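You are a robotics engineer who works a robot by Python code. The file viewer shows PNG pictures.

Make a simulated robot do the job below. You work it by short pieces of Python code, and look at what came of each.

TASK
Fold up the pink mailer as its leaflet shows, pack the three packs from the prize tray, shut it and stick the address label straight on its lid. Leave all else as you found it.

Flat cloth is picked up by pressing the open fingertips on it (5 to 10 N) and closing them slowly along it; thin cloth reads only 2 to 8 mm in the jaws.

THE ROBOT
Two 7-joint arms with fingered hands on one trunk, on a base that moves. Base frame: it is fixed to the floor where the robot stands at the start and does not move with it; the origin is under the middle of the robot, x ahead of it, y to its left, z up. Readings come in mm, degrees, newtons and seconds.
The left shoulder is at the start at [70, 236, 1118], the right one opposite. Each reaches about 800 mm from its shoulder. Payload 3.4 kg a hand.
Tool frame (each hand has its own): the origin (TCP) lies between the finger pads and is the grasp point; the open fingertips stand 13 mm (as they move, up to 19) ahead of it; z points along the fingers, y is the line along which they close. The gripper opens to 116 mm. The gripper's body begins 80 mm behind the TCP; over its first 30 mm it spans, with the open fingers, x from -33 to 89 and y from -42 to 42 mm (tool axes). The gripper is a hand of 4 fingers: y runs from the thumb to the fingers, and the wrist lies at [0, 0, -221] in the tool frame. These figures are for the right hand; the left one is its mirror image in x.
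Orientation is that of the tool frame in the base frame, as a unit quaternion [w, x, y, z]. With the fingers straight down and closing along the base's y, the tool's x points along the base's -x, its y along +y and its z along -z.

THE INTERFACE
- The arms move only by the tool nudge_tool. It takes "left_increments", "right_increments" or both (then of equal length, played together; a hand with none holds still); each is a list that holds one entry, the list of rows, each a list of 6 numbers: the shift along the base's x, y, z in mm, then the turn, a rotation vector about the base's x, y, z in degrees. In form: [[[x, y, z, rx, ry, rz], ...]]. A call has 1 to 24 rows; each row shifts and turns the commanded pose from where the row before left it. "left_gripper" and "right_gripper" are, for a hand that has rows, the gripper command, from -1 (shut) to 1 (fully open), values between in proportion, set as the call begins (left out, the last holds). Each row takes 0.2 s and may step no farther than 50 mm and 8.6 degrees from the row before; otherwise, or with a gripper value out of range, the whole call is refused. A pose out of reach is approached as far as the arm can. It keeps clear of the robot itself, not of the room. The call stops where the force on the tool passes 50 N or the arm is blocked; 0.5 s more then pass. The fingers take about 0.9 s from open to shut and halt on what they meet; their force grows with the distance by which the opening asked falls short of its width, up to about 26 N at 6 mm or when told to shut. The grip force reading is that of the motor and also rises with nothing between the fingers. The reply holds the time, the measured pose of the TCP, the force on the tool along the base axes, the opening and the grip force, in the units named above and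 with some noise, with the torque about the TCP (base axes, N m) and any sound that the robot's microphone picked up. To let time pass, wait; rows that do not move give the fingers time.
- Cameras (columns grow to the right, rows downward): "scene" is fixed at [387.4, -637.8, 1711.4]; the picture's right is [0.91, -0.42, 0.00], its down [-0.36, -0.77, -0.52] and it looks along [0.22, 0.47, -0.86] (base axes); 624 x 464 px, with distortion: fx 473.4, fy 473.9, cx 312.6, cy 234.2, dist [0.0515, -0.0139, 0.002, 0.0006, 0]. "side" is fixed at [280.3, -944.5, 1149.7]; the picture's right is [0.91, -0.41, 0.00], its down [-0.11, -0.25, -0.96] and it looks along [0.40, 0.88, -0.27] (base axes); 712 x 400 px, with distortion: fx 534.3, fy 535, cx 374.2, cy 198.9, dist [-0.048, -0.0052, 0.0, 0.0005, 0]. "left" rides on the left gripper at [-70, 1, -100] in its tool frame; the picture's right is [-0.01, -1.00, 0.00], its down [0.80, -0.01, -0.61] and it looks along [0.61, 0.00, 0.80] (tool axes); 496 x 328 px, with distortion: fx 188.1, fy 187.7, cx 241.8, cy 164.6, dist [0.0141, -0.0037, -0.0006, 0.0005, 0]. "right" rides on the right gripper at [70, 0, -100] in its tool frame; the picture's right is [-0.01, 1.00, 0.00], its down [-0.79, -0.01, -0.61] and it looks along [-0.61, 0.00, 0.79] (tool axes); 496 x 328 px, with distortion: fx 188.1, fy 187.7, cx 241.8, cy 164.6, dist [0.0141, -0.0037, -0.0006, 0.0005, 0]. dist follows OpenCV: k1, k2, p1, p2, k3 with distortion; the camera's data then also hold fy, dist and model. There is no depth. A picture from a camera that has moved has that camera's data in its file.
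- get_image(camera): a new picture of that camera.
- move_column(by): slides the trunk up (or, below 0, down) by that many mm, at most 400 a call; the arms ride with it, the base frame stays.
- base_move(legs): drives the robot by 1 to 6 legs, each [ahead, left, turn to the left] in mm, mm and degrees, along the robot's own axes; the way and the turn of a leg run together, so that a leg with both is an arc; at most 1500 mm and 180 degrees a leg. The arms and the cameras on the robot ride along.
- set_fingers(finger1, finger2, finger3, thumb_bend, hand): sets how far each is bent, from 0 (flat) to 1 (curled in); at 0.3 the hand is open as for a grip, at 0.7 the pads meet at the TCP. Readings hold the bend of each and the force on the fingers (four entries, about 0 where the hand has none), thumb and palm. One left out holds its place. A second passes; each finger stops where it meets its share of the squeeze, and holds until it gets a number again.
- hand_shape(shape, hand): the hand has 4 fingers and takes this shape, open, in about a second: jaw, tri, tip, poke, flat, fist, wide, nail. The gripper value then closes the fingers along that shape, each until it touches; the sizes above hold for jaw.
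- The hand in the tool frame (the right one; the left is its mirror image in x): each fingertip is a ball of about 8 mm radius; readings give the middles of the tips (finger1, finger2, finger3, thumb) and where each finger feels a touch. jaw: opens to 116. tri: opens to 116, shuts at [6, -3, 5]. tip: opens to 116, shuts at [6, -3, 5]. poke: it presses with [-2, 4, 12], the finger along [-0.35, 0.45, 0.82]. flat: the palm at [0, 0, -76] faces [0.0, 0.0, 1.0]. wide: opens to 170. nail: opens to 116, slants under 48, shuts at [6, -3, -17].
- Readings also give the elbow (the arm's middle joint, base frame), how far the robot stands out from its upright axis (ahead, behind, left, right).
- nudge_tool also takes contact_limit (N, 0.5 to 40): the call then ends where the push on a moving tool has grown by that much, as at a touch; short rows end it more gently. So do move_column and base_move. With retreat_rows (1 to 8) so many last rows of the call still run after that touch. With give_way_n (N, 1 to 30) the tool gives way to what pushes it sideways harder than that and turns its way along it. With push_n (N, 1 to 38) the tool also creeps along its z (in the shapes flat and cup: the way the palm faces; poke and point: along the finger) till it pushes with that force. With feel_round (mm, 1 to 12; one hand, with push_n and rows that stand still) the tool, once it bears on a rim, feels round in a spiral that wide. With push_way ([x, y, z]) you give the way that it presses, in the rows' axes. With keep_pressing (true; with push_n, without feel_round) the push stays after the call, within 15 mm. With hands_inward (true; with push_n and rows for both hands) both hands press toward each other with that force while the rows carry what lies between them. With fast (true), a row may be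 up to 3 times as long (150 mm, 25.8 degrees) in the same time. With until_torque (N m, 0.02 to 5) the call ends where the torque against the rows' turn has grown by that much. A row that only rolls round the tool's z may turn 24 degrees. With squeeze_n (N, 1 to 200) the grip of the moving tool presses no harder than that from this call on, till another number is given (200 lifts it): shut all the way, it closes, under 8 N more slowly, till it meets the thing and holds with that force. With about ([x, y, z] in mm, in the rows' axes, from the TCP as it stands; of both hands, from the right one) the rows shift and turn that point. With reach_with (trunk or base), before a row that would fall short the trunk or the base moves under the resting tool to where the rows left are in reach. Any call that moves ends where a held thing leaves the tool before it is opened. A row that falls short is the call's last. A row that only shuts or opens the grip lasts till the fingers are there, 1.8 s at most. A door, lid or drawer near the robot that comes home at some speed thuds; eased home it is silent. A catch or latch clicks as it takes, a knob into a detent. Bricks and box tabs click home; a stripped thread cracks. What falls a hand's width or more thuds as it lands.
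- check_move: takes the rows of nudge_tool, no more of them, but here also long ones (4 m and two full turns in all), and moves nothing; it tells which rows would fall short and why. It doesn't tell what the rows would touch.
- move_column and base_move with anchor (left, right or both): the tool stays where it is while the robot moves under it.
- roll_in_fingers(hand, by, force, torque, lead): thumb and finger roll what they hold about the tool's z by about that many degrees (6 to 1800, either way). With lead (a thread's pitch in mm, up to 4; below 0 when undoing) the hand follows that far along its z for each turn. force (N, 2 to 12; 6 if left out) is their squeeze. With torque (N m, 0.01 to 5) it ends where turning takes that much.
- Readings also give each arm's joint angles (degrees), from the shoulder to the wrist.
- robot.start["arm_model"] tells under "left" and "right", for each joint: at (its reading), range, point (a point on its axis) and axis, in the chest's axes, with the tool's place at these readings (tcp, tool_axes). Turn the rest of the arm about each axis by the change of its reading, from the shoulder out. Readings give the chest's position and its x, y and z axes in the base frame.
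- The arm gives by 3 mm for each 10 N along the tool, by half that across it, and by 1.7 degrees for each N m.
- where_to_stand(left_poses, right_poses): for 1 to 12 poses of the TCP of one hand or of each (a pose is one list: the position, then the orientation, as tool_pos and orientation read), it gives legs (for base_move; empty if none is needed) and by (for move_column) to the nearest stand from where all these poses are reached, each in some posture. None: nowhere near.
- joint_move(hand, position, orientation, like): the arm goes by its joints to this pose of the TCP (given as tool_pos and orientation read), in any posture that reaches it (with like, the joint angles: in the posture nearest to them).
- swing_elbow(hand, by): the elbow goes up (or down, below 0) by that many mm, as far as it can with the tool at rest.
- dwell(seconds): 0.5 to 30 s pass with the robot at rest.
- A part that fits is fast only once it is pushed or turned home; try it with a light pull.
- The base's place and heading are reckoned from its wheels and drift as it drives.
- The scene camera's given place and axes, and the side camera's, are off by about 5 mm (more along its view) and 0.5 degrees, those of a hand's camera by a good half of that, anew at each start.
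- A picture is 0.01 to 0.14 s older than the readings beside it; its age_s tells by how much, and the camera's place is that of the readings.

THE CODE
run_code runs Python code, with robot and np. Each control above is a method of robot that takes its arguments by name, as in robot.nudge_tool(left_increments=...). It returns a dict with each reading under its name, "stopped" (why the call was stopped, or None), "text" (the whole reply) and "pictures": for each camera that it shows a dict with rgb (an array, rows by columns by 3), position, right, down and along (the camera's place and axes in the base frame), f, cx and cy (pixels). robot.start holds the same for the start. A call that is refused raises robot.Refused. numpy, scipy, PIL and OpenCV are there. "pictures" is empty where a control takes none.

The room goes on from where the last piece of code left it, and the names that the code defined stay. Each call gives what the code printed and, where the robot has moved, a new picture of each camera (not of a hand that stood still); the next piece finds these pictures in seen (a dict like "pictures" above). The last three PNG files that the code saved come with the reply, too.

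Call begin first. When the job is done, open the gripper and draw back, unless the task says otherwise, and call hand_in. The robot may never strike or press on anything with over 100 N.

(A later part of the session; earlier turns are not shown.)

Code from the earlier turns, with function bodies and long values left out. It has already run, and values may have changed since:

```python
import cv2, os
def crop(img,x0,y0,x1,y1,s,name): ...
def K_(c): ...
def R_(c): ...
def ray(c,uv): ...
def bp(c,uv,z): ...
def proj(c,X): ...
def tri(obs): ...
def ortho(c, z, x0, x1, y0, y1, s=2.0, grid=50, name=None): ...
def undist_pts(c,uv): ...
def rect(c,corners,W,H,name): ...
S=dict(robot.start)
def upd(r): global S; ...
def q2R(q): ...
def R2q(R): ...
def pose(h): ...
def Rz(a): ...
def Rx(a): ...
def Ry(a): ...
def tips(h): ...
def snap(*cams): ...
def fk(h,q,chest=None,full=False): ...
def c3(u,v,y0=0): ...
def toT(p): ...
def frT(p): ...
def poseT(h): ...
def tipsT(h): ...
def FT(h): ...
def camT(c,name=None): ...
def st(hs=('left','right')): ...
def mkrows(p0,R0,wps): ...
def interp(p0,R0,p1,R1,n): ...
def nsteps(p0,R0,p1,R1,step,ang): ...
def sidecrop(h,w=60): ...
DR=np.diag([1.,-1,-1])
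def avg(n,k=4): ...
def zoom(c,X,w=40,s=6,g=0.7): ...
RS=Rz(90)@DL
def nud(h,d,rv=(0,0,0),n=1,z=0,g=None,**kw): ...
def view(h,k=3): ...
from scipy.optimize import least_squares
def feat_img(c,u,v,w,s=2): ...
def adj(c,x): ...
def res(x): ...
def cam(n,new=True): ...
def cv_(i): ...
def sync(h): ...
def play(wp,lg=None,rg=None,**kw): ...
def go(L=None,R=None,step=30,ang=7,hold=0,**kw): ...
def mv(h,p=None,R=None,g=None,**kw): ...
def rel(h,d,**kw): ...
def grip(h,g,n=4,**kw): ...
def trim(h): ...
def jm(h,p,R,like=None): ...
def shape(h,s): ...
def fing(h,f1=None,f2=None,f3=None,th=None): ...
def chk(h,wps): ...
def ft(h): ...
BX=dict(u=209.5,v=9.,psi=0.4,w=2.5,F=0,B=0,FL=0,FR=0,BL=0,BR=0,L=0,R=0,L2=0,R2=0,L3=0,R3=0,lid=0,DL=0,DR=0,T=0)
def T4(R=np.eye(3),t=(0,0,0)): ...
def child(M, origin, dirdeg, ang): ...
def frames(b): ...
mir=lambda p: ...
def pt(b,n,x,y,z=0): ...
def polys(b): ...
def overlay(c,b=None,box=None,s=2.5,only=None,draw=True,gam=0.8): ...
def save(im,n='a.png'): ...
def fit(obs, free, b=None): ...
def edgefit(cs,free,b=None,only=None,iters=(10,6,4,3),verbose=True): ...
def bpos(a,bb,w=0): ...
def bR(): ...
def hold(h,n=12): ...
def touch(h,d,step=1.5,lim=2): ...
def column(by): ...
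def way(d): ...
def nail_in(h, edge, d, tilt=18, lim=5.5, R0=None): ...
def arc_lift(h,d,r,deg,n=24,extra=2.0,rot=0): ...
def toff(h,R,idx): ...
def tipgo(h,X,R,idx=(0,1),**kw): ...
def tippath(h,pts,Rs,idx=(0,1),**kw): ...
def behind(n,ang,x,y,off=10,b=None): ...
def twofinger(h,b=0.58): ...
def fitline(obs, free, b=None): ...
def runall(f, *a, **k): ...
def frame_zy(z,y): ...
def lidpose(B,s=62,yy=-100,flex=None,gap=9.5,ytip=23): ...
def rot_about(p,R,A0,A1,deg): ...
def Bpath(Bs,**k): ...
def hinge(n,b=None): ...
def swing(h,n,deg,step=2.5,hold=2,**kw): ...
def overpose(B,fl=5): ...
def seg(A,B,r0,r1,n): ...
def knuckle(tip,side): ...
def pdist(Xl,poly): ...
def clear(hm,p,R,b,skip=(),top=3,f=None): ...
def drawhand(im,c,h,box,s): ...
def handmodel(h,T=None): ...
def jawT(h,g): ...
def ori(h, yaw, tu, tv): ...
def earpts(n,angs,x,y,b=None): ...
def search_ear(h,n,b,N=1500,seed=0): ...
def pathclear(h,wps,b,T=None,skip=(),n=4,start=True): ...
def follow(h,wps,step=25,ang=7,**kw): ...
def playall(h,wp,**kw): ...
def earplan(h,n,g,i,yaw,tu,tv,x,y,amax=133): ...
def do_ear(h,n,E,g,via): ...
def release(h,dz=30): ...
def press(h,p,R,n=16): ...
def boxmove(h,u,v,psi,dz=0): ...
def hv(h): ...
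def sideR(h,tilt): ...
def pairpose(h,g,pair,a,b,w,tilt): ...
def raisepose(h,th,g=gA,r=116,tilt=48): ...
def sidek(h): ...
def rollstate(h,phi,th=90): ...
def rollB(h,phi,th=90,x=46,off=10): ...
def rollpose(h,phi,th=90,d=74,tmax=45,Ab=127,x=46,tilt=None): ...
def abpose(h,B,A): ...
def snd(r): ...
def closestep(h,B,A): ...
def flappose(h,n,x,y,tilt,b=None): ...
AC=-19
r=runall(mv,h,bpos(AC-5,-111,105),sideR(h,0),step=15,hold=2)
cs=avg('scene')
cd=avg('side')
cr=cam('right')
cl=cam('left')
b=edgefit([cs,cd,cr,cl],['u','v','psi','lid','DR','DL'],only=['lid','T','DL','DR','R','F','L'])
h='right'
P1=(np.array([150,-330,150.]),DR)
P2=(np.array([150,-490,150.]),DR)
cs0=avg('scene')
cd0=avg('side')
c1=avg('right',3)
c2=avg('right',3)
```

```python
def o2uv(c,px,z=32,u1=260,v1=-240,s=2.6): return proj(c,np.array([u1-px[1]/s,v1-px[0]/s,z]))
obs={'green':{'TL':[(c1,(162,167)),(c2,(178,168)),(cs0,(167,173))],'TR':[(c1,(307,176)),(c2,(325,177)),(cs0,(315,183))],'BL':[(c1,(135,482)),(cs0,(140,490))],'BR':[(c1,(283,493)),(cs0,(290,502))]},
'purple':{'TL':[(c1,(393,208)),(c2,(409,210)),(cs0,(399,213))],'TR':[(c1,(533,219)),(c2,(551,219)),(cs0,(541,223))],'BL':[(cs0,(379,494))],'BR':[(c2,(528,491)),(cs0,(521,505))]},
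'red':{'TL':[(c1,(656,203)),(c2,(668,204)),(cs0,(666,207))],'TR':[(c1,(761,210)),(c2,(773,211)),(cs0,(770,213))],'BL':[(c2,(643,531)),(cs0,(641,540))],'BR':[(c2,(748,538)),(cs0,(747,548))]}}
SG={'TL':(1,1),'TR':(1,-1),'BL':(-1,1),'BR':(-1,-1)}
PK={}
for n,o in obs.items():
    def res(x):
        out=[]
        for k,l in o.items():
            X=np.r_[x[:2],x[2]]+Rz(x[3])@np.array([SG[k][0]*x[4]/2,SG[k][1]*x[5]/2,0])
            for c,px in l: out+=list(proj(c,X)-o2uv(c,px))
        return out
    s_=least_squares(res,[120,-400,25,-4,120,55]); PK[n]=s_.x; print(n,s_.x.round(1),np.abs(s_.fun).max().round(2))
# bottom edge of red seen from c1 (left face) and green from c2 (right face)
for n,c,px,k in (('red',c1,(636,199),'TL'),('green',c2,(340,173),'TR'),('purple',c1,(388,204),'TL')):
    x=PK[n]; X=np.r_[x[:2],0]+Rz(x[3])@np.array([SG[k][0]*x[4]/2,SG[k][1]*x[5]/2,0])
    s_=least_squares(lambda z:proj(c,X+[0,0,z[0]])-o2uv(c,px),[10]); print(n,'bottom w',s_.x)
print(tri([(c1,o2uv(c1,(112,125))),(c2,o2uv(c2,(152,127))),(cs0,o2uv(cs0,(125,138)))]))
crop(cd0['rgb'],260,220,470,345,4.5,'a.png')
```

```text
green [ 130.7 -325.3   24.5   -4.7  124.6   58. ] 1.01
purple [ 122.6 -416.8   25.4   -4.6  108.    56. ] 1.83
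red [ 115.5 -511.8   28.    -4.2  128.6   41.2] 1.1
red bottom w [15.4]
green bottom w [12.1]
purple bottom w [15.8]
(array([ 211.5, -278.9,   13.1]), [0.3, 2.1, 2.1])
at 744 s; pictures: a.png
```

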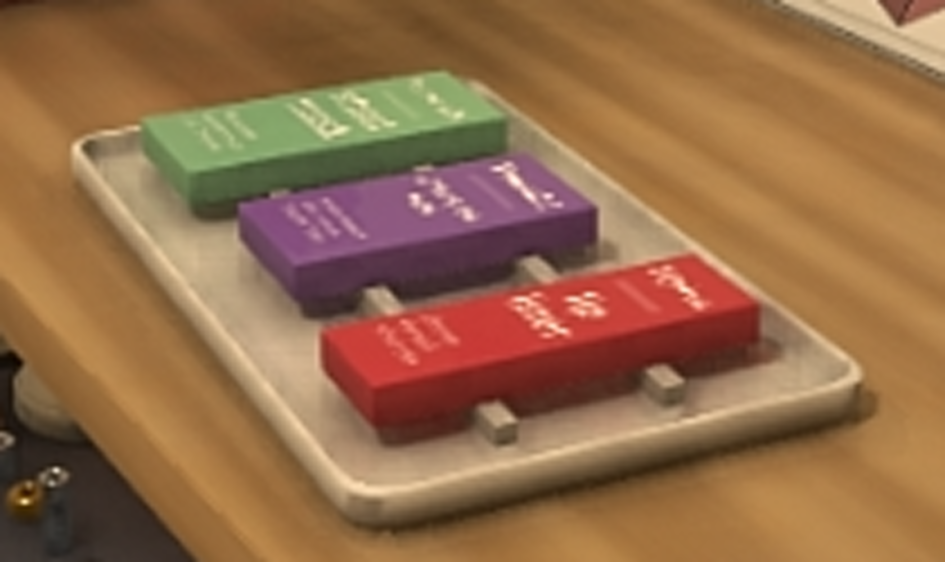

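```python
h='right'
def gw(w): return w/58-1
for bb in (25,30,35,40,45):
    print(bb,clear(handmodel(h,jawT(h,gw(65))),bpos(-18,bb,16),DR,BX,top=4))
def packpose(n,w,off=-21):
    x=PK[n]; Rr=Rz(x[3]); return np.r_[x[:2],w]+Rr@np.array([off,0,0]),Rr@DR
runall(mv,h,*packpose('green',110),g=gw(68),hold=1); trim(h)
runall(mv,h,*packpose('green',50),step=15,hold=2); ft(h)
def drawpk(c,s=2):
    im=overlay(c,s=s,draw=False)
    for n,x in PK.items():
        X=[np.r_[x[:2],x[2]]+Rz(x[3])@np.array([a*x[4]/2,b*x[5]/2,0]) for a,b in ((1,1),(1,-1),(-1,-1),(-1,1))]
        for k in range(4):
            uv=(proj(c,np.linspace(X[k],X[(k+1)%4],8))+.5)*s-.5
            cv2.polylines(im,[np.round(uv*8).astype(np.int32)],False,(0,255,255),1,cv2.LINE_AA,3)
    return im
save(drawpk(cam('right')),'a.png')
```

```text
25 [(0.5, 'tip0', 'base'), (3.0, 'tip0', 'table'), (3.6, 'cam', 'lid'), (12.3, 'prox3', 'L3')]
30 [(0.5, 'tip0', 'base'), (3.0, 'tip0', 'table'), (3.6, 'cam', 'lid'), (7.3, 'prox3', 'L3')]
35 [(0.5, 'tip0', 'base'), (2.3, 'prox3', 'L3'), (3.0, 'tip0', 'table'), (3.6, 'cam', 'lid')]
40 [(-2.7, 'prox3', 'L3'), (0.5, 'tip0', 'base'), (1.1, 'prox3', 'L2'), (3.0, 'tip0', 'table')]
45 [(-7.7, 'prox3', 'L3'), (-2.3, 'prox3', 'L2'), (-0.7, 'prox2', 'FL'), (0.5, 'tip0', 'base')]
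trim right [0.1 3.5 1.2] [ 0.   0.2 -0. ]
right p [ 110.  -323.    49.7] F [0.5 0.1 0. ] ff [0.1, 0.0, 0.1, 0.1, 0.1, 0.0] tips [[125.8, -366.6, 44.6], [88.0, -363.1, 45.2], [94.3, -279.4, 44.3], [132.3, -283.5, 45.2]]
at 748 s; pictures: scene, right, side, a.png
```

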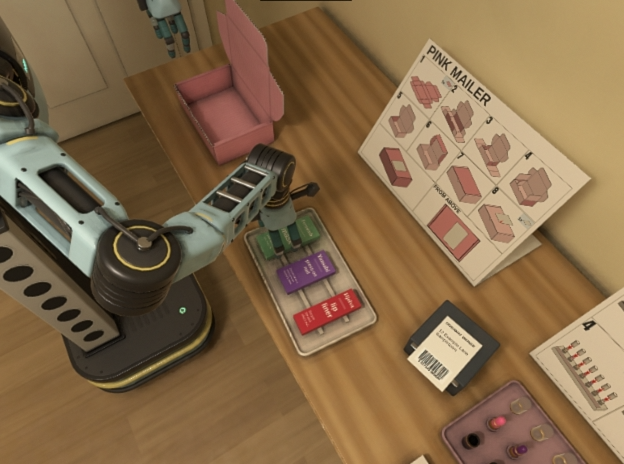

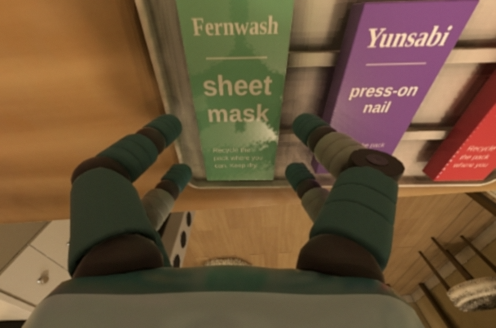

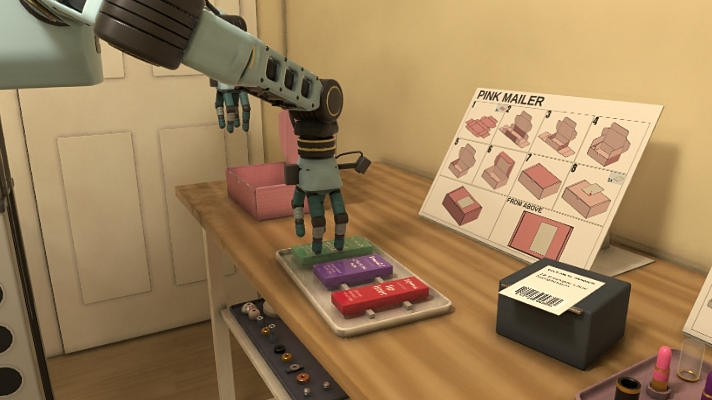

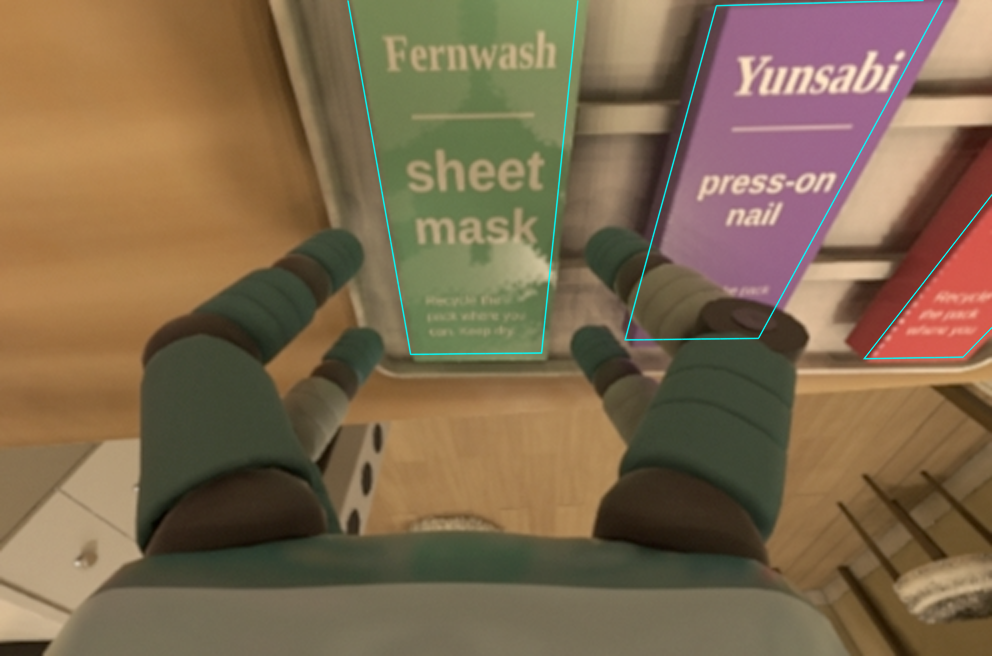

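```python
h='right'; PK['green'][1]-=1; PK['green'][2]=26.5; PK['purple'][1]-=1; PK['purple'][2]=28
r=mv(h,*packpose('green',24.5),step=6,hold=1,contact_limit=4); ft(h)
r=grip(h,-1,n=4,squeeze_n=10); ft(h); print(S['right_gripper_width'])
r=mv(h,*packpose('green',60),step=8,hold=3); ft(h); print(S.get('right_mean force'))
r=mv(h,*packpose('green',130),step=15,hold=3); ft(h); print(S.get('right_mean force'))
cd=cam('side'); save(overlay(cd,box=(240,100,480,345),s=3.5,draw=False),'a.png')
```

```text
right p [ 109.3 -326.4   23. ] F [ 0.1 -0.2  0. ] ff [0.0, 0.1, 0.1, 0.0, 0.0, 0.0] tips [[125.1, -369.9, 18.0], [87.2, -366.4, 18.6], [93.6, -282.8, 17.5], [131.6, -286.9, 18.4]]
right p [ 109.4 -326.2   22.8] F [-0.8 -0.   0.2] ff [9.0, 8.4, 7.8, 0.1, 9.3, 0.0] tips [[124.9, -362.3, 18.7], [87.6, -359.4, 17.2], [92.6, -290.5, 18.0], [131.5, -293.5, 18.7]]
52.1
right p [ 109.6 -328.1   60.4] F [-0.1  0.1 -1. ] ff [9.0, 8.3, 7.8, 0.0, 9.5, 0.1] tips [[125.0, -364.2, 56.3], [87.7, -361.3, 54.8], [92.7, -292.4, 55.6], [131.6, -295.4, 56.3]]
[-0.26, -0.19, -0.07]
right p [ 109.1 -327.2  128.8] F [-0.2  0.8 -0.7] ff [9.0, 8.4, 7.9, 0.1, 9.4, 0.1] tips [[124.6, -363.3, 124.7], [87.3, -360.4, 123.2], [92.3, -291.5, 124.0], [131.2, -294.5, 124.7]]
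[-0.26, -0.13, -0.57]
at 754 s; pictures: scene, right, side, a.png
```

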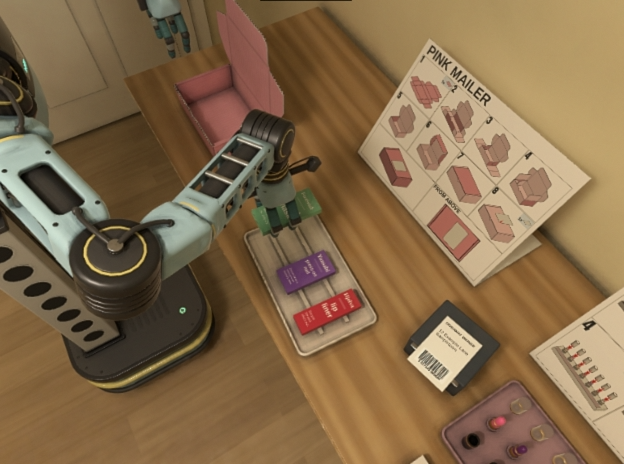

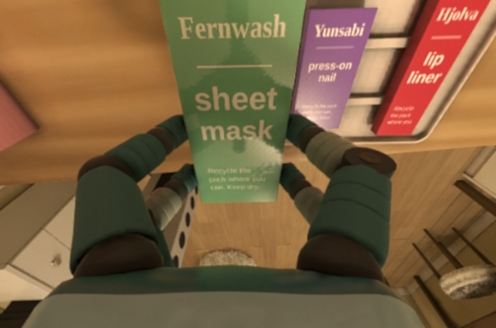

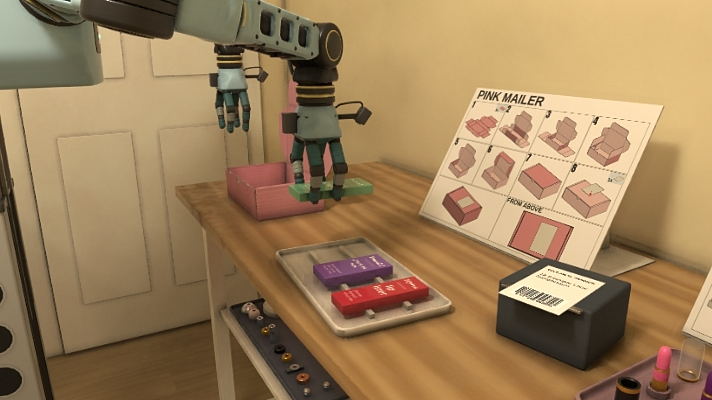

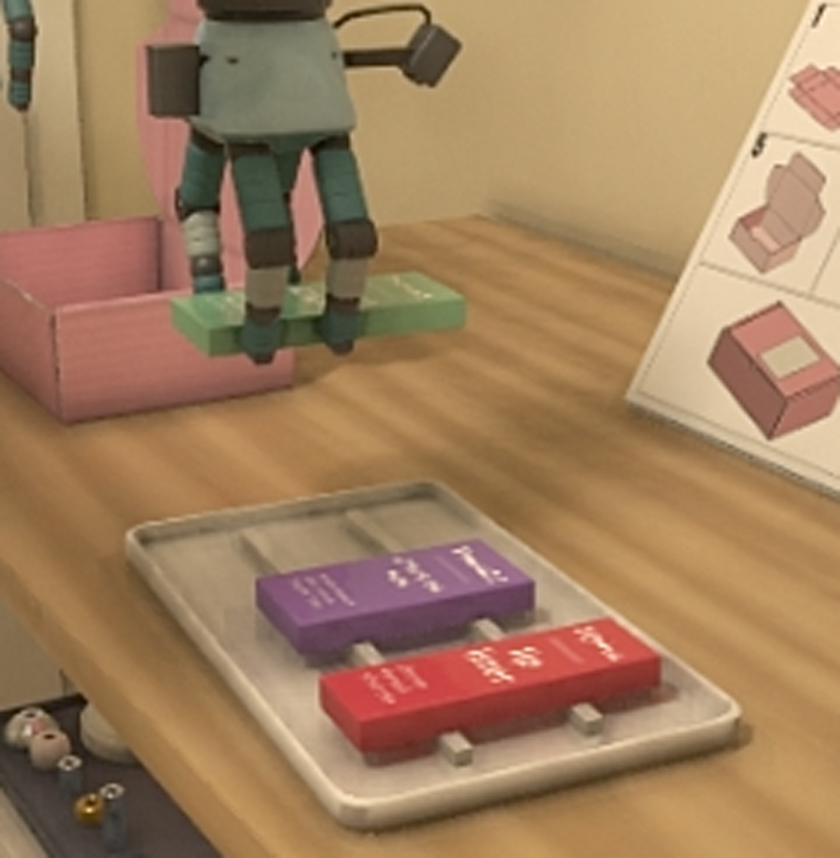

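```python
h='right'
runall(mv,'left',np.array([150,290,180.]),RS,g=0)
follow(h,[(bpos(-32,-150,130),DR),(bpos(-32,28,125),DR)],step=25)
runall(mv,h,bpos(-19.5,28,100),DR,step=10,hold=2); ft(h); st(h)
cr=cam('right'); cd=cam('side'); cs=cam('scene')
save(overlay(cr,s=2),'a.png'); save(overlay(cd,box=(190,60,390,260),s=4,draw=False),'b.png')
```

```text
right p [141.4  80.1 101.2] F [ 0.1 -0.8 -0.4] ff [9.0, 8.2, 8.0, 0.0, 9.2, 0.0] tips [[159.7, 45.3, 97.2], [122.3, 45.3, 95.5], [121.9, 114.4, 96.3], [160.9, 114.4, 97.2]]
right p [141.4  80.1 101.2] z [-0.0, 0.0, -1.0] y [-0.0, -1.0, -0.0] F [ 0.1 -0.8 -0.4] w 52.1 ff [9.0, 8.2, 8.0, 0.0, 9.2, 0.0] 
   q [62.2, 5.5, -79.6, 81.1, -118.6, 92.3, -17.4] elb [  23.3 -202.2  324.3]
at 765 s; pictures: scene, right, left, side, a.png, b.png
```

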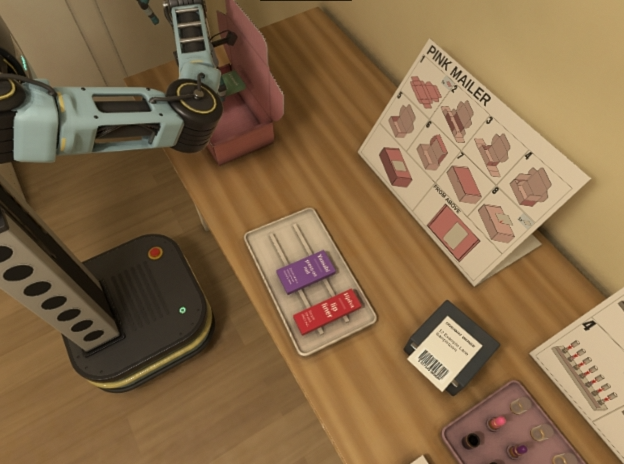

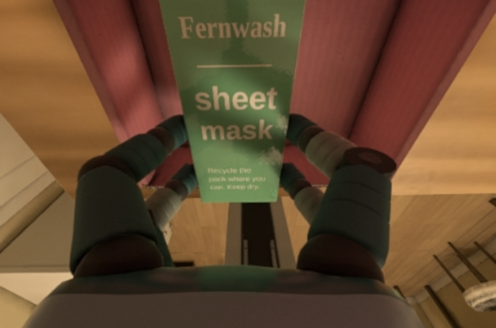

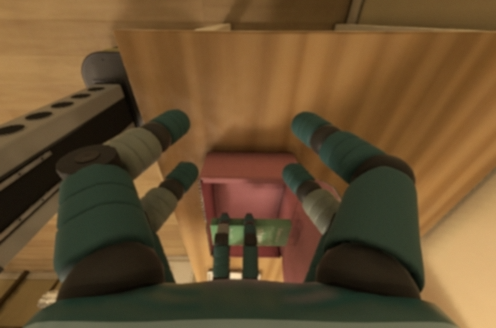

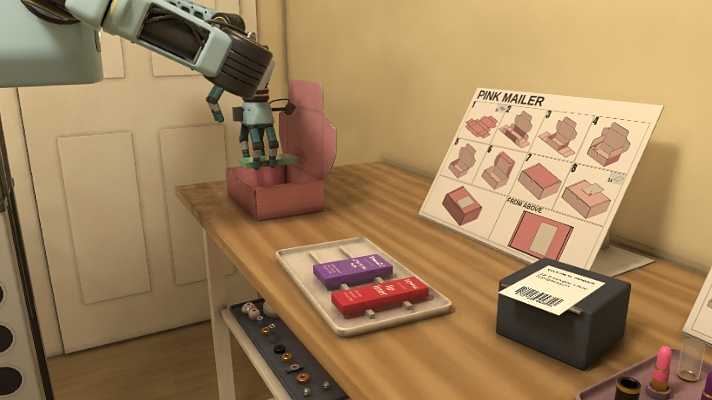

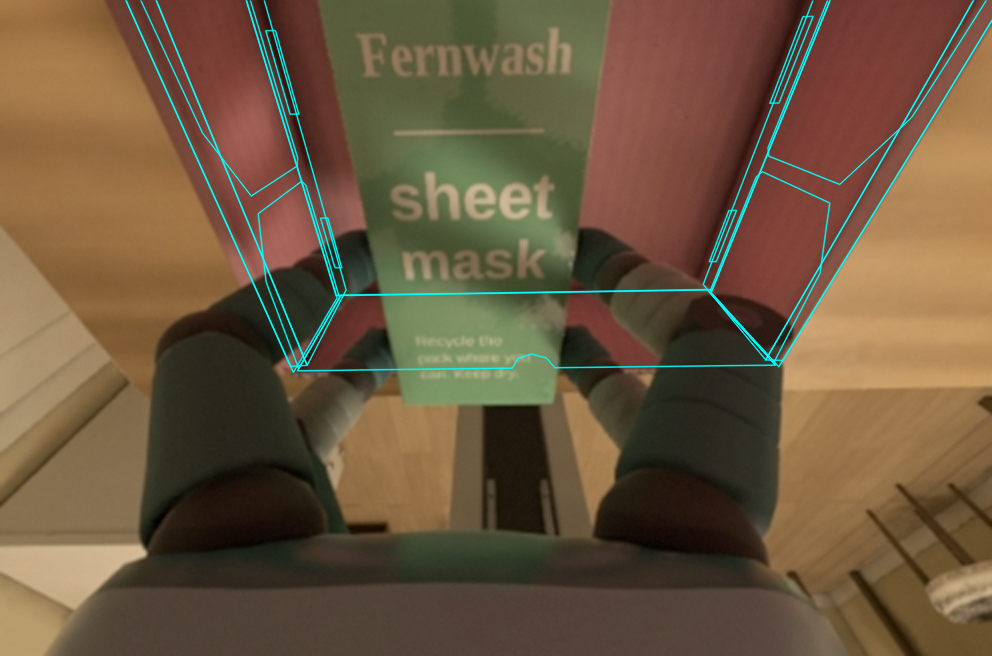

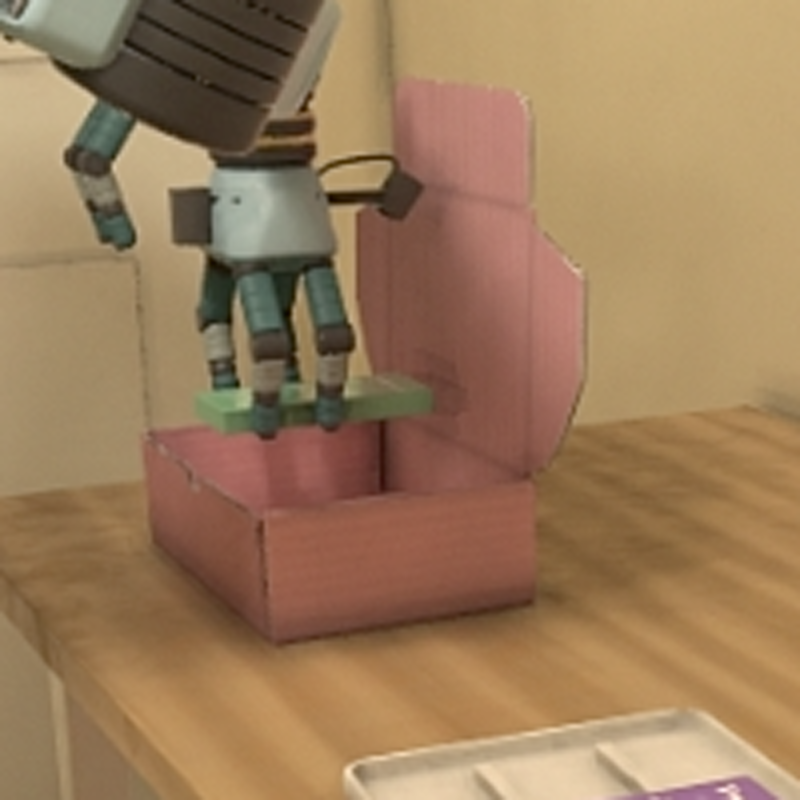

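```python
h='right'
r=mv(h,bpos(-18.5,29,30),DR,step=8,contact_limit=4); ft(h)
r=mv(h,bpos(-18.5,29,16.5),DR,step=2,contact_limit=2.5,hold=1); ft(h)
r=grip(h,gw(64),n=4,squeeze_n=200); ft(h)
runall(mv,h,bpos(-21,27,60),DR,step=8); runall(mv,h,bpos(-30,20,120),DR,step=15,hold=1)
cr=cam('right'); save(overlay(cr,s=2),'a.png')
follow(h,[(bpos(-32,-150,140),DR)]); runall(mv,h,*packpose('purple',120),g=gw(66),hold=1); trim(h)
runall(mv,h,*packpose('purple',52),step=15,hold=2); ft(h)
save(drawpk(cam('right')),'b.png')
cs=avg('scene'); ortho(cs,18,60,260,-80,190,s=3,name='c.png')
```

```text
right p [145.7  81.2  30.6] F [-0.1 -0.6 -0.7] ff [9.0, 8.2, 8.0, 0.0, 9.3, 0.0] tips [[164.0, 46.5, 26.5], [126.8, 47.4, 25.1], [126.0, 115.5, 25.8], [165.0, 115.6, 26.5]]
right p [144.6  82.3  14.9] F [ 0.3 -0.  -0.4] ff [8.7, 9.3, 9.2, 0.1, 9.0, 0.0] tips [[162.9, 47.6, 10.8], [125.7, 48.5, 9.4], [124.9, 116.6, 10.1], [163.9, 116.7, 10.8]]
right p [144.6  82.4  14.8] F [ 0.5 -0.2 -1.2] ff [0.1, 0.1, 0.0, 0.0, 0.0, 0.0] tips [[162.6, 42.0, 9.4], [125.4, 42.8, 9.8], [126.4, 122.3, 10.6], [162.8, 122.6, 10.1]]
  off by right [-0.7 -5.  -2. ]
  off by right [-0.7 -5.4 -1.2]
trim right [ 1.4 -1.7  2.1] [ 0.1  0.1 -0.3]
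right p [  99.9 -417.2   49.2] F [ 1.1 -0.3 -0.2] ff [0.0, 0.1, 0.1, 0.0, 0.0, 0.0] tips [[114.9, -458.8, 43.9], [77.9, -455.3, 44.2], [84.7, -376.0, 44.9], [121.5, -377.9, 44.4]]
at 783 s; pictures: scene, right, side, a.png, b.png, c.png
```

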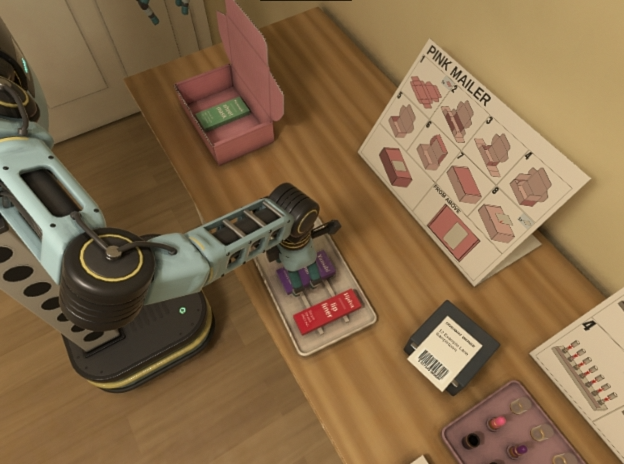

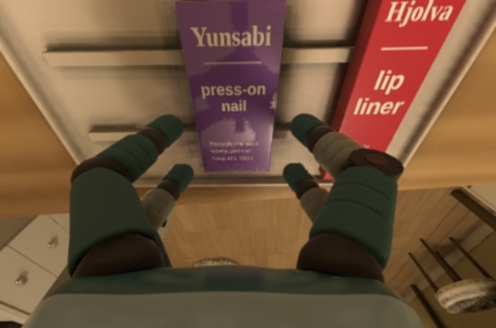

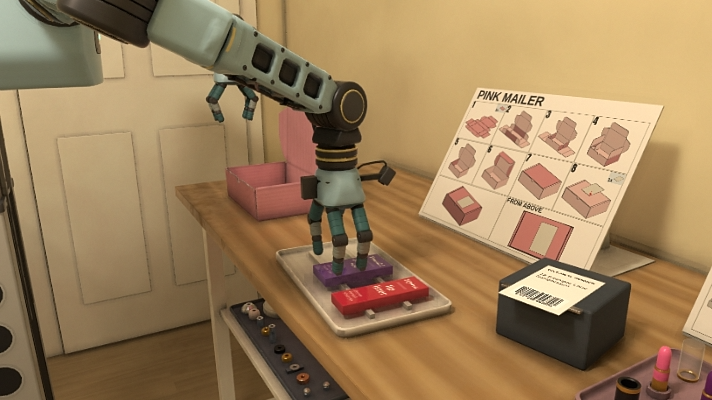

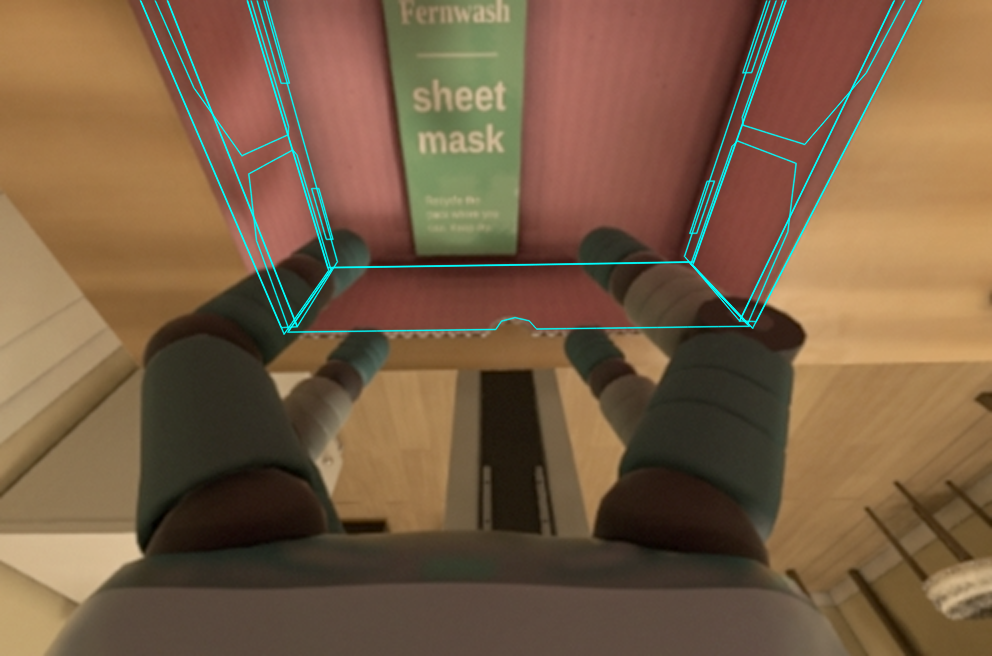

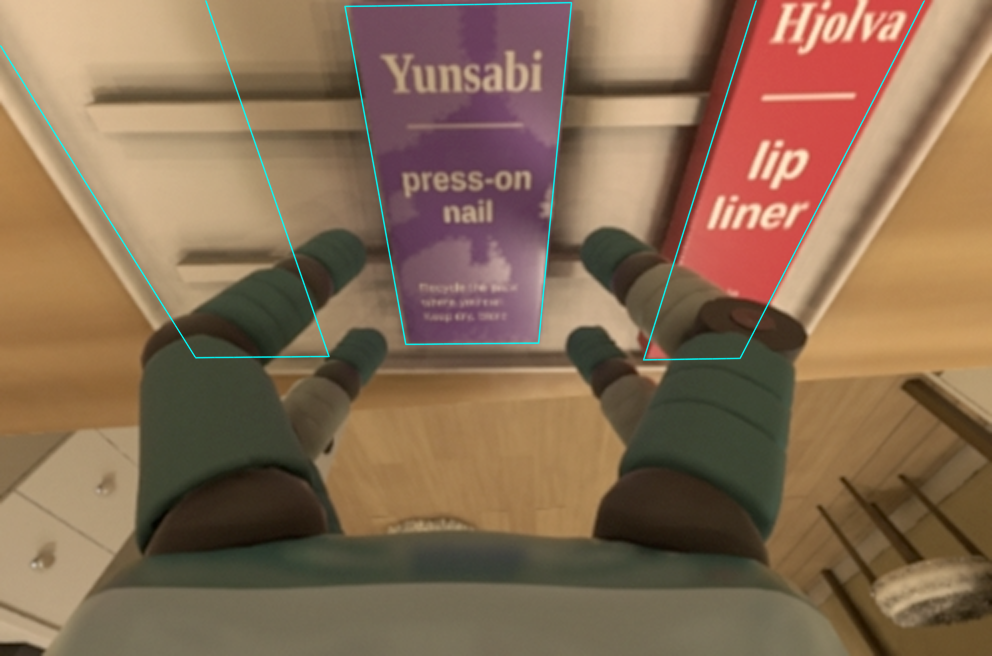

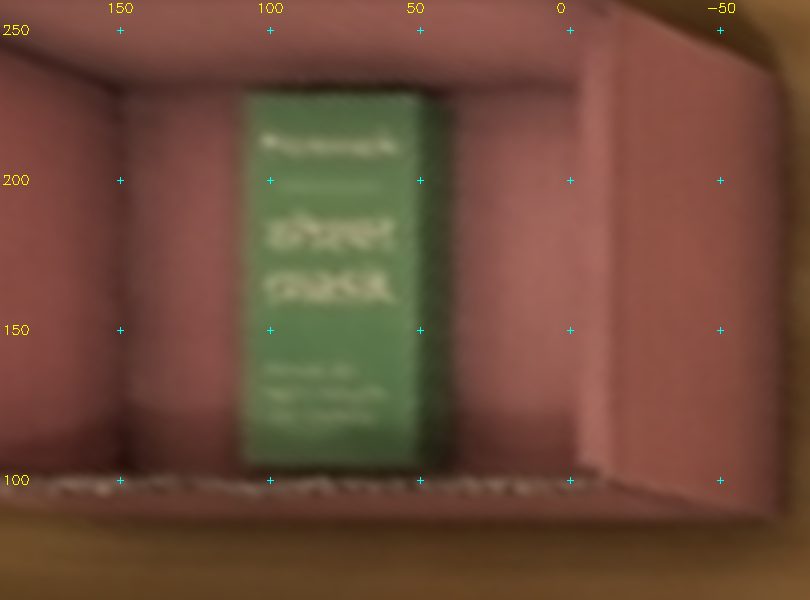

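```python
h='left'; g=-0.3
wps=[(bpos(0,120,130),RS),(bpos(2,-40,110),RS),(bpos(2,-40,18.5),RS),(bpos(2,11,18.5),RS)]
print(pathclear(h,wps,BX,jawT(h,g))); print(chk(h,wps)[:200])
runall(mv,h,*wps[0],g=g); runall(mv,h,*wps[1],hold=1); trim(h); runall(mv,h,bpos(2,-40,40),RS,step=15); mv(h,*wps[2],step=6,hold=1,contact_limit=3); ft(h)
r=mv(h,*wps[3],step=4,hold=2,contact_limit=4); ft(h)
runall(mv,h,bpos(2,4,22),RS,step=5); runall(mv,h,bpos(0,4,110),RS,step=15); runall(mv,h,np.array([150,290,180.]),RS)
h='right'
r=mv(h,*packpose('purple',25.5),step=6,hold=1,contact_limit=4); ft(h)
r=grip(h,-1,n=4,squeeze_n=10); ft(h); print(S['right_gripper_width'])
r=mv(h,*packpose('purple',60),step=8); r=mv(h,*packpose('purple',130),step=15,hold=3); ft(h); print(S.get('right_mean force'))
cs=avg('scene'); ortho(cs,18,60,260,-80,190,s=3,name='c.png')
```

```text
[(18.4, 'prox2', 'lid'), (14.8, 'prox3', 'lid'), (3.0, 'tip0', 'base'), (3.0, 'tip0', 'base')]
every row is in reach
left fingertips at the last pose, as now bent (base frame): [[512.0, 257.0, 814.0], [516.0, 220.0, 814.0], [590.0, 227.0, 814.0], [586.0, 264.0, 814.0]]
trim left [-3.5  1.5  0.8] [-0.1 -0.1  0. ]
left p [167.   15.   17.4] F [-0.7 -0.7  0.5] ff [0.0, 0.0, 0.1, 0.0, 0.0, 0.0] tips [[139.1, 34.1, 12.9], [139.0, -4.1, 12.8], [194.8, -4.3, 12.6], [195.3, 33.2, 12.1]]
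left p [166.   65.7  17.1] F [ 0.1 -0.1 -0.2] ff [0.2, 0.0, 0.4, 0.0, 0.2, 0.0] tips [[138.1, 84.8, 12.5], [137.9, 46.6, 12.4], [195.1, 46.5, 11.8], [194.3, 84.0, 11.9]]
  off by right [-2.8 -3.5 -2.6]
right p [  98.8 -419.6   22.9] F [-0.6  0.5 -1.2] ff [0.1, 0.0, 0.0, 0.0, 0.1, 0.1] tips [[113.9, -461.2, 17.6], [76.8, -457.8, 17.9], [83.7, -378.5, 18.6], [120.5, -380.3, 18.1]]
  off by right [-2.7 -3.4 -2.7]
right p [  98.9 -419.5   22.8] F [-0.1  0.5  0.7] ff [8.5, 9.3, 9.0, 0.0, 8.7, 0.1] tips [[115.1, -453.9, 17.7], [77.2, -450.3, 17.6], [82.8, -385.2, 18.3], [120.7, -387.8, 18.9]]
50.1
right p [  98.  -416.4  126.9] F [-0.1  1.1 -0.2] ff [9.2, 9.2, 9.0, 0.1, 9.4, 0.0] tips [[114.4, -451.2, 122.5], [76.4, -447.9, 123.0], [81.8, -382.1, 122.4], [119.8, -384.7, 123.0]]
[-0.26, -0.06, -0.25]
at 805 s; pictures: scene, right, left, side, c.png
```

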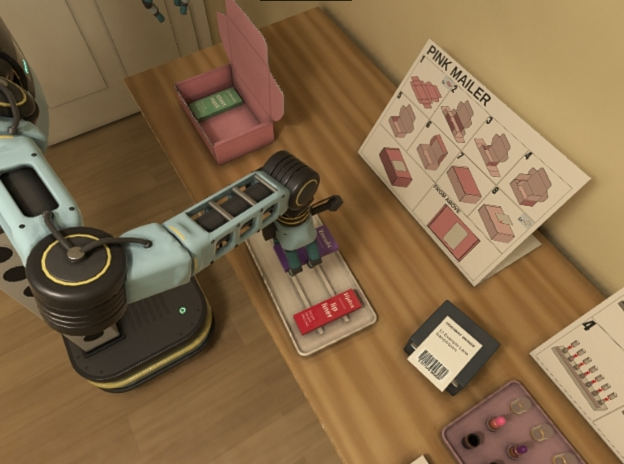

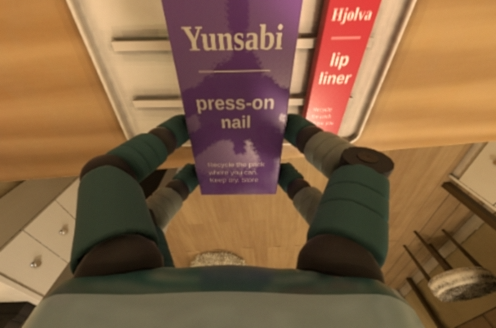

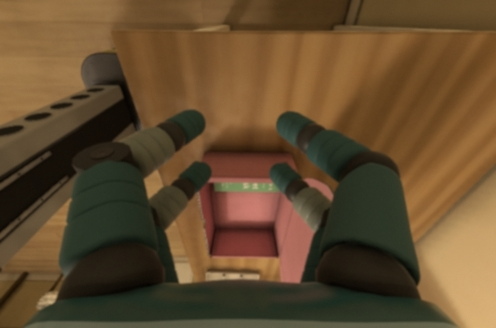

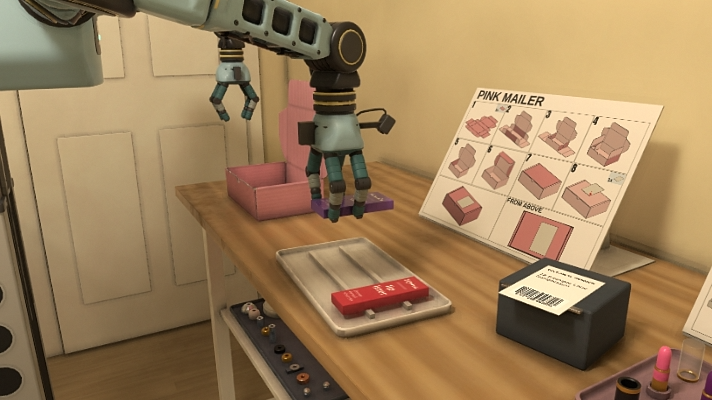

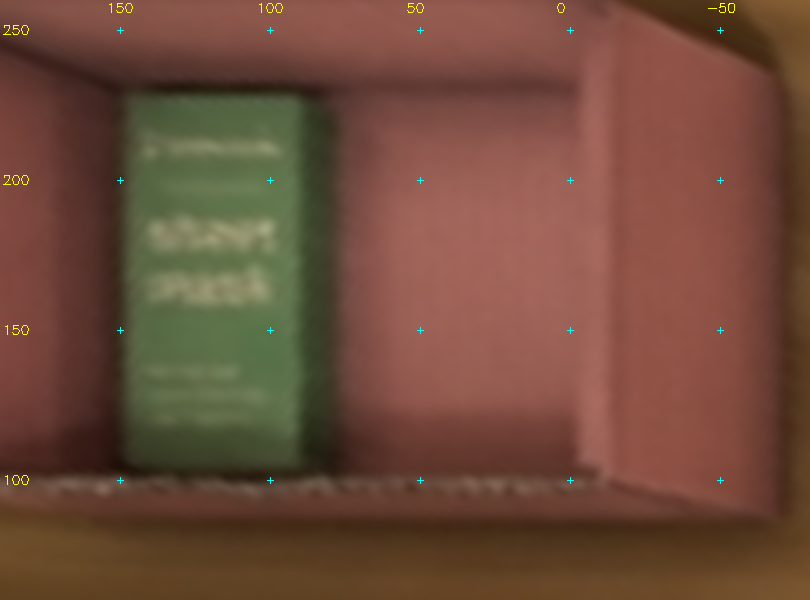

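```python
h='right'; trim(h)
follow(h,[(bpos(-32,-170,130),DR),(bpos(-32,-28,125),DR)],step=25)
runall(mv,h,bpos(-21,-28,95),DR,step=10,hold=2); ft(h)
r=mv(h,bpos(-20,-28,30),DR,step=8,contact_limit=4,hold=1); ft(h)
r=mv(h,bpos(-20,-28,16.5),DR,step=2,contact_limit=2.5,hold=1); ft(h)
r=grip(h,gw(62),n=4,squeeze_n=200); ft(h)
runall(mv,h,bpos(-22,-27,60),DR,step=8); runall(mv,h,bpos(-32,-25,120),DR,step=15,hold=1)
follow(h,[(bpos(-32,-170,140),DR)]); runall(mv,h,*packpose('red',120),g=gw(52),hold=1); trim(h)
runall(mv,h,*packpose('red',54),step=15,hold=2); ft(h)
save(drawpk(cam('right')),'b.png')
cs=avg('scene'); ortho(cs,19,60,260,-80,190,s=3,name='c.png')
```

```text
trim right [-3.4 -0.3 -2.9] [ 0.1 -0.2  0.1]
right p [143.7  25.6  92.7] F [ 0.1 -0.2 -0.6] ff [9.2, 9.2, 9.0, 0.0, 9.5, 0.1] tips [[162.7, -7.8, 88.3], [124.5, -7.4, 89.0], [124.9, 58.6, 88.2], [162.9, 58.9, 88.6]]
right p [144.2  26.3  30.4] F [0.7 0.2 0.3] ff [9.1, 9.2, 9.2, 0.0, 9.4, 0.0] tips [[163.2, -7.1, 26.0], [125.0, -6.8, 26.7], [125.3, 59.2, 25.9], [163.3, 59.6, 26.3]]
right p [142.8  26.1  18.3] F [0.3 1.1 0.3] ff [9.2, 9.2, 9.2, 0.0, 9.4, 0.0] tips [[161.8, -7.3, 13.9], [123.6, -6.9, 14.6], [123.9, 59.1, 13.8], [161.9, 59.4, 14.2]]
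right p [142.8  26.   18.4] F [-0.7 -0.2  1. ] ff [0.0, 0.0, 0.0, 0.0, 0.0, 0.0] tips [[161.8, -13.2, 13.7], [123.8, -12.9, 15.0], [124.3, 64.2, 13.3], [162.2, 65.0, 14.4]]
trim right [-0.8 -2.2  1.6] [0.  0.2 0. ]
right p [  95.6 -510.3   52.7] F [ 0.8  0.1 -0.3] ff [0.1, 0.0, 0.0, 0.0, 0.0, 0.1] tips [[112.6, -544.7, 48.1], [74.7, -542.5, 47.5], [79.2, -474.5, 47.8], [117.1, -477.2, 48.5]]
at 830 s; pictures: scene, right, side, b.png, c.png
```

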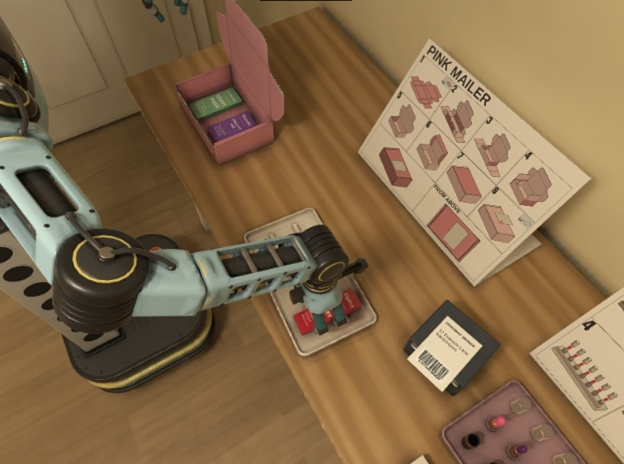

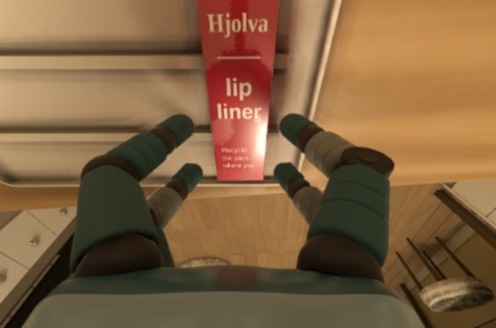

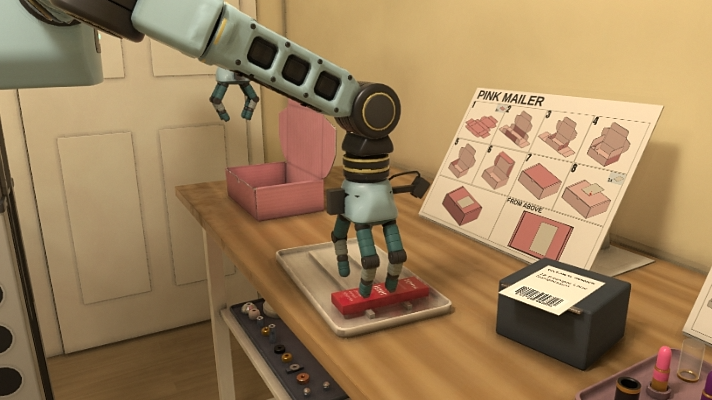

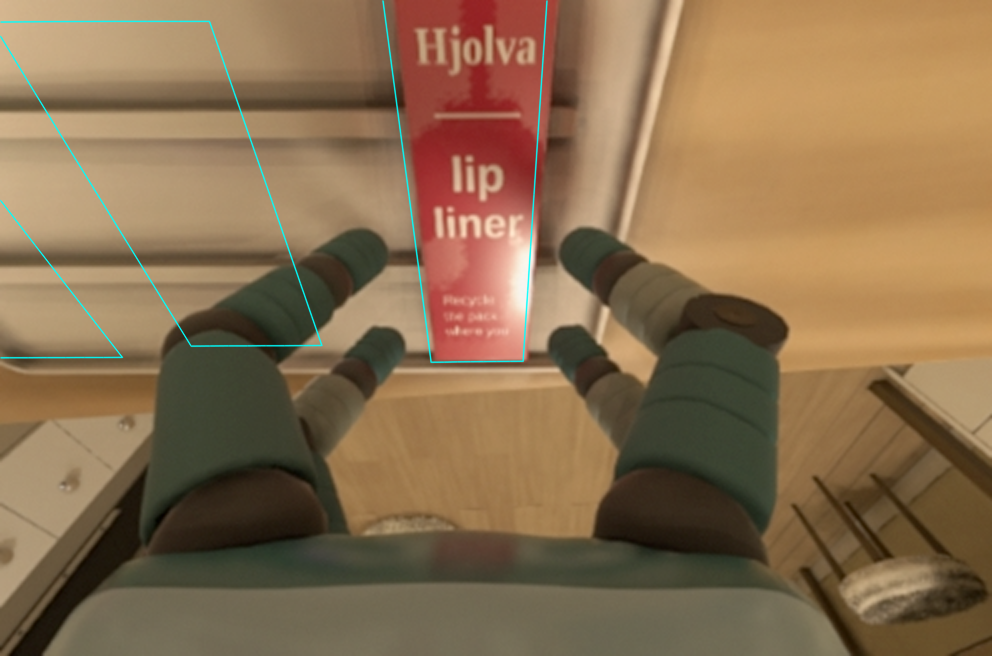

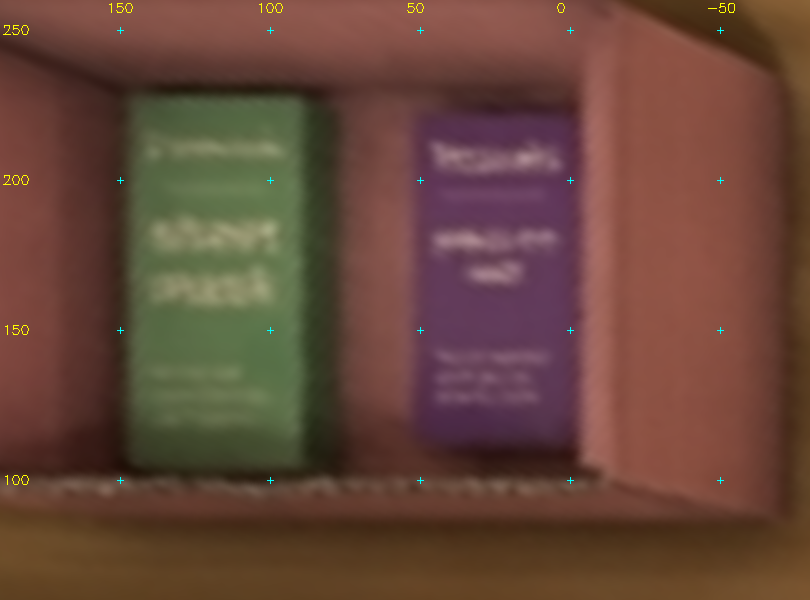

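```python
IN={'green':(4,66,124.6,58,18.5),'purple':(4,-30,108,56,20)}
def packclear(hm,p,R):
    sp,lab=hm; X=(sp[:,:3]@R.T+p-bpos(0,0,0))@bR(); out={}
    for n,(a,b_,L_,W_,H_) in IN.items():
        dd=np.maximum(np.abs(X-[a,b_,H_/2])-[L_/2,W_/2,H_/2],0); d=np.linalg.norm(dd,axis=1)-sp[:,3]; out[n]=(round(d.min(),1),str(lab[d.argmin()]))
    return out
h='left'; g=-0.3; T=jawT(h,g); hm=handmodel(h,T)
def pushpose(bb,w,t=24):
    R=bR()@ori(h,90,0,t); X=T@R.T; lo=X[np.argsort(X[:,2])[:2]].mean(0); return bpos(4,bb,w)-lo,R
for t in (20,24,28):
    for bb in (14,-31):
        p,R=pushpose(bb,13,t); print(t,bb,clear(hm,p,R,BX,top=4),packclear(hm,p,R))
print(chk(h,[(bpos(0,120,130),RS),pushpose(14,100),pushpose(14,13),pushpose(-31,13)])[:300])
```

```text
20 14 [(2.5, 'tip2', 'base'), (5.0, 'tip2', 'table'), (6.3, 'prox2', 'B'), (6.4, 'prox3', 'lid')] {'green': (np.float64(-0.5), 'tip3'), 'purple': (np.float64(4.5), 'dist2')}
20 -31 [(2.5, 'tip2', 'base'), (5.0, 'tip2', 'table'), (6.3, 'prox2', 'B'), (6.4, 'prox3', 'lid')] {'green': (np.float64(25.2), 'tip0'), 'purple': (np.float64(-8.0), 'tip1')}
24 14 [(2.5, 'tip2', 'base'), (5.0, 'tip2', 'table'), (6.3, 'prox2', 'B'), (6.5, 'prox3', 'lid')] {'green': (np.float64(2.0), 'tip3'), 'purple': (np.float64(3.4), 'dist2')}
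24 -31 [(2.5, 'tip2', 'base'), (5.0, 'tip2', 'table'), (6.3, 'prox2', 'B'), (6.5, 'prox3', 'lid')] {'green': (np.float64(26.7), 'tip0'), 'purple': (np.float64(-8.0), 'dist2')}
28 14 [(2.5, 'tip2', 'base'), (5.0, 'tip2', 'table'), (6.3, 'prox2', 'B'), (6.5, 'prox3', 'lid')] {'green': (np.float64(4.3), 'tip3'), 'purple': (np.float64(2.3), 'dist2')}
28 -31 [(2.5, 'tip2', 'base'), (5.0, 'tip2', 'table'), (6.3, 'prox2', 'B'), (6.5, 'prox3', 'lid')] {'green': (np.float64(28.6), 'tip0'), 'purple': (np.float64(-8.3), 'dist2')}
every row is in reach
left fingertips at the last pose, as now bent (base frame): [[529.0, 232.0, 827.0], [532.0, 197.0, 812.0], [588.0, 203.0, 812.0], [585.0, 236.0, 827.0]]
at 830 s; pictures: scene, side
```

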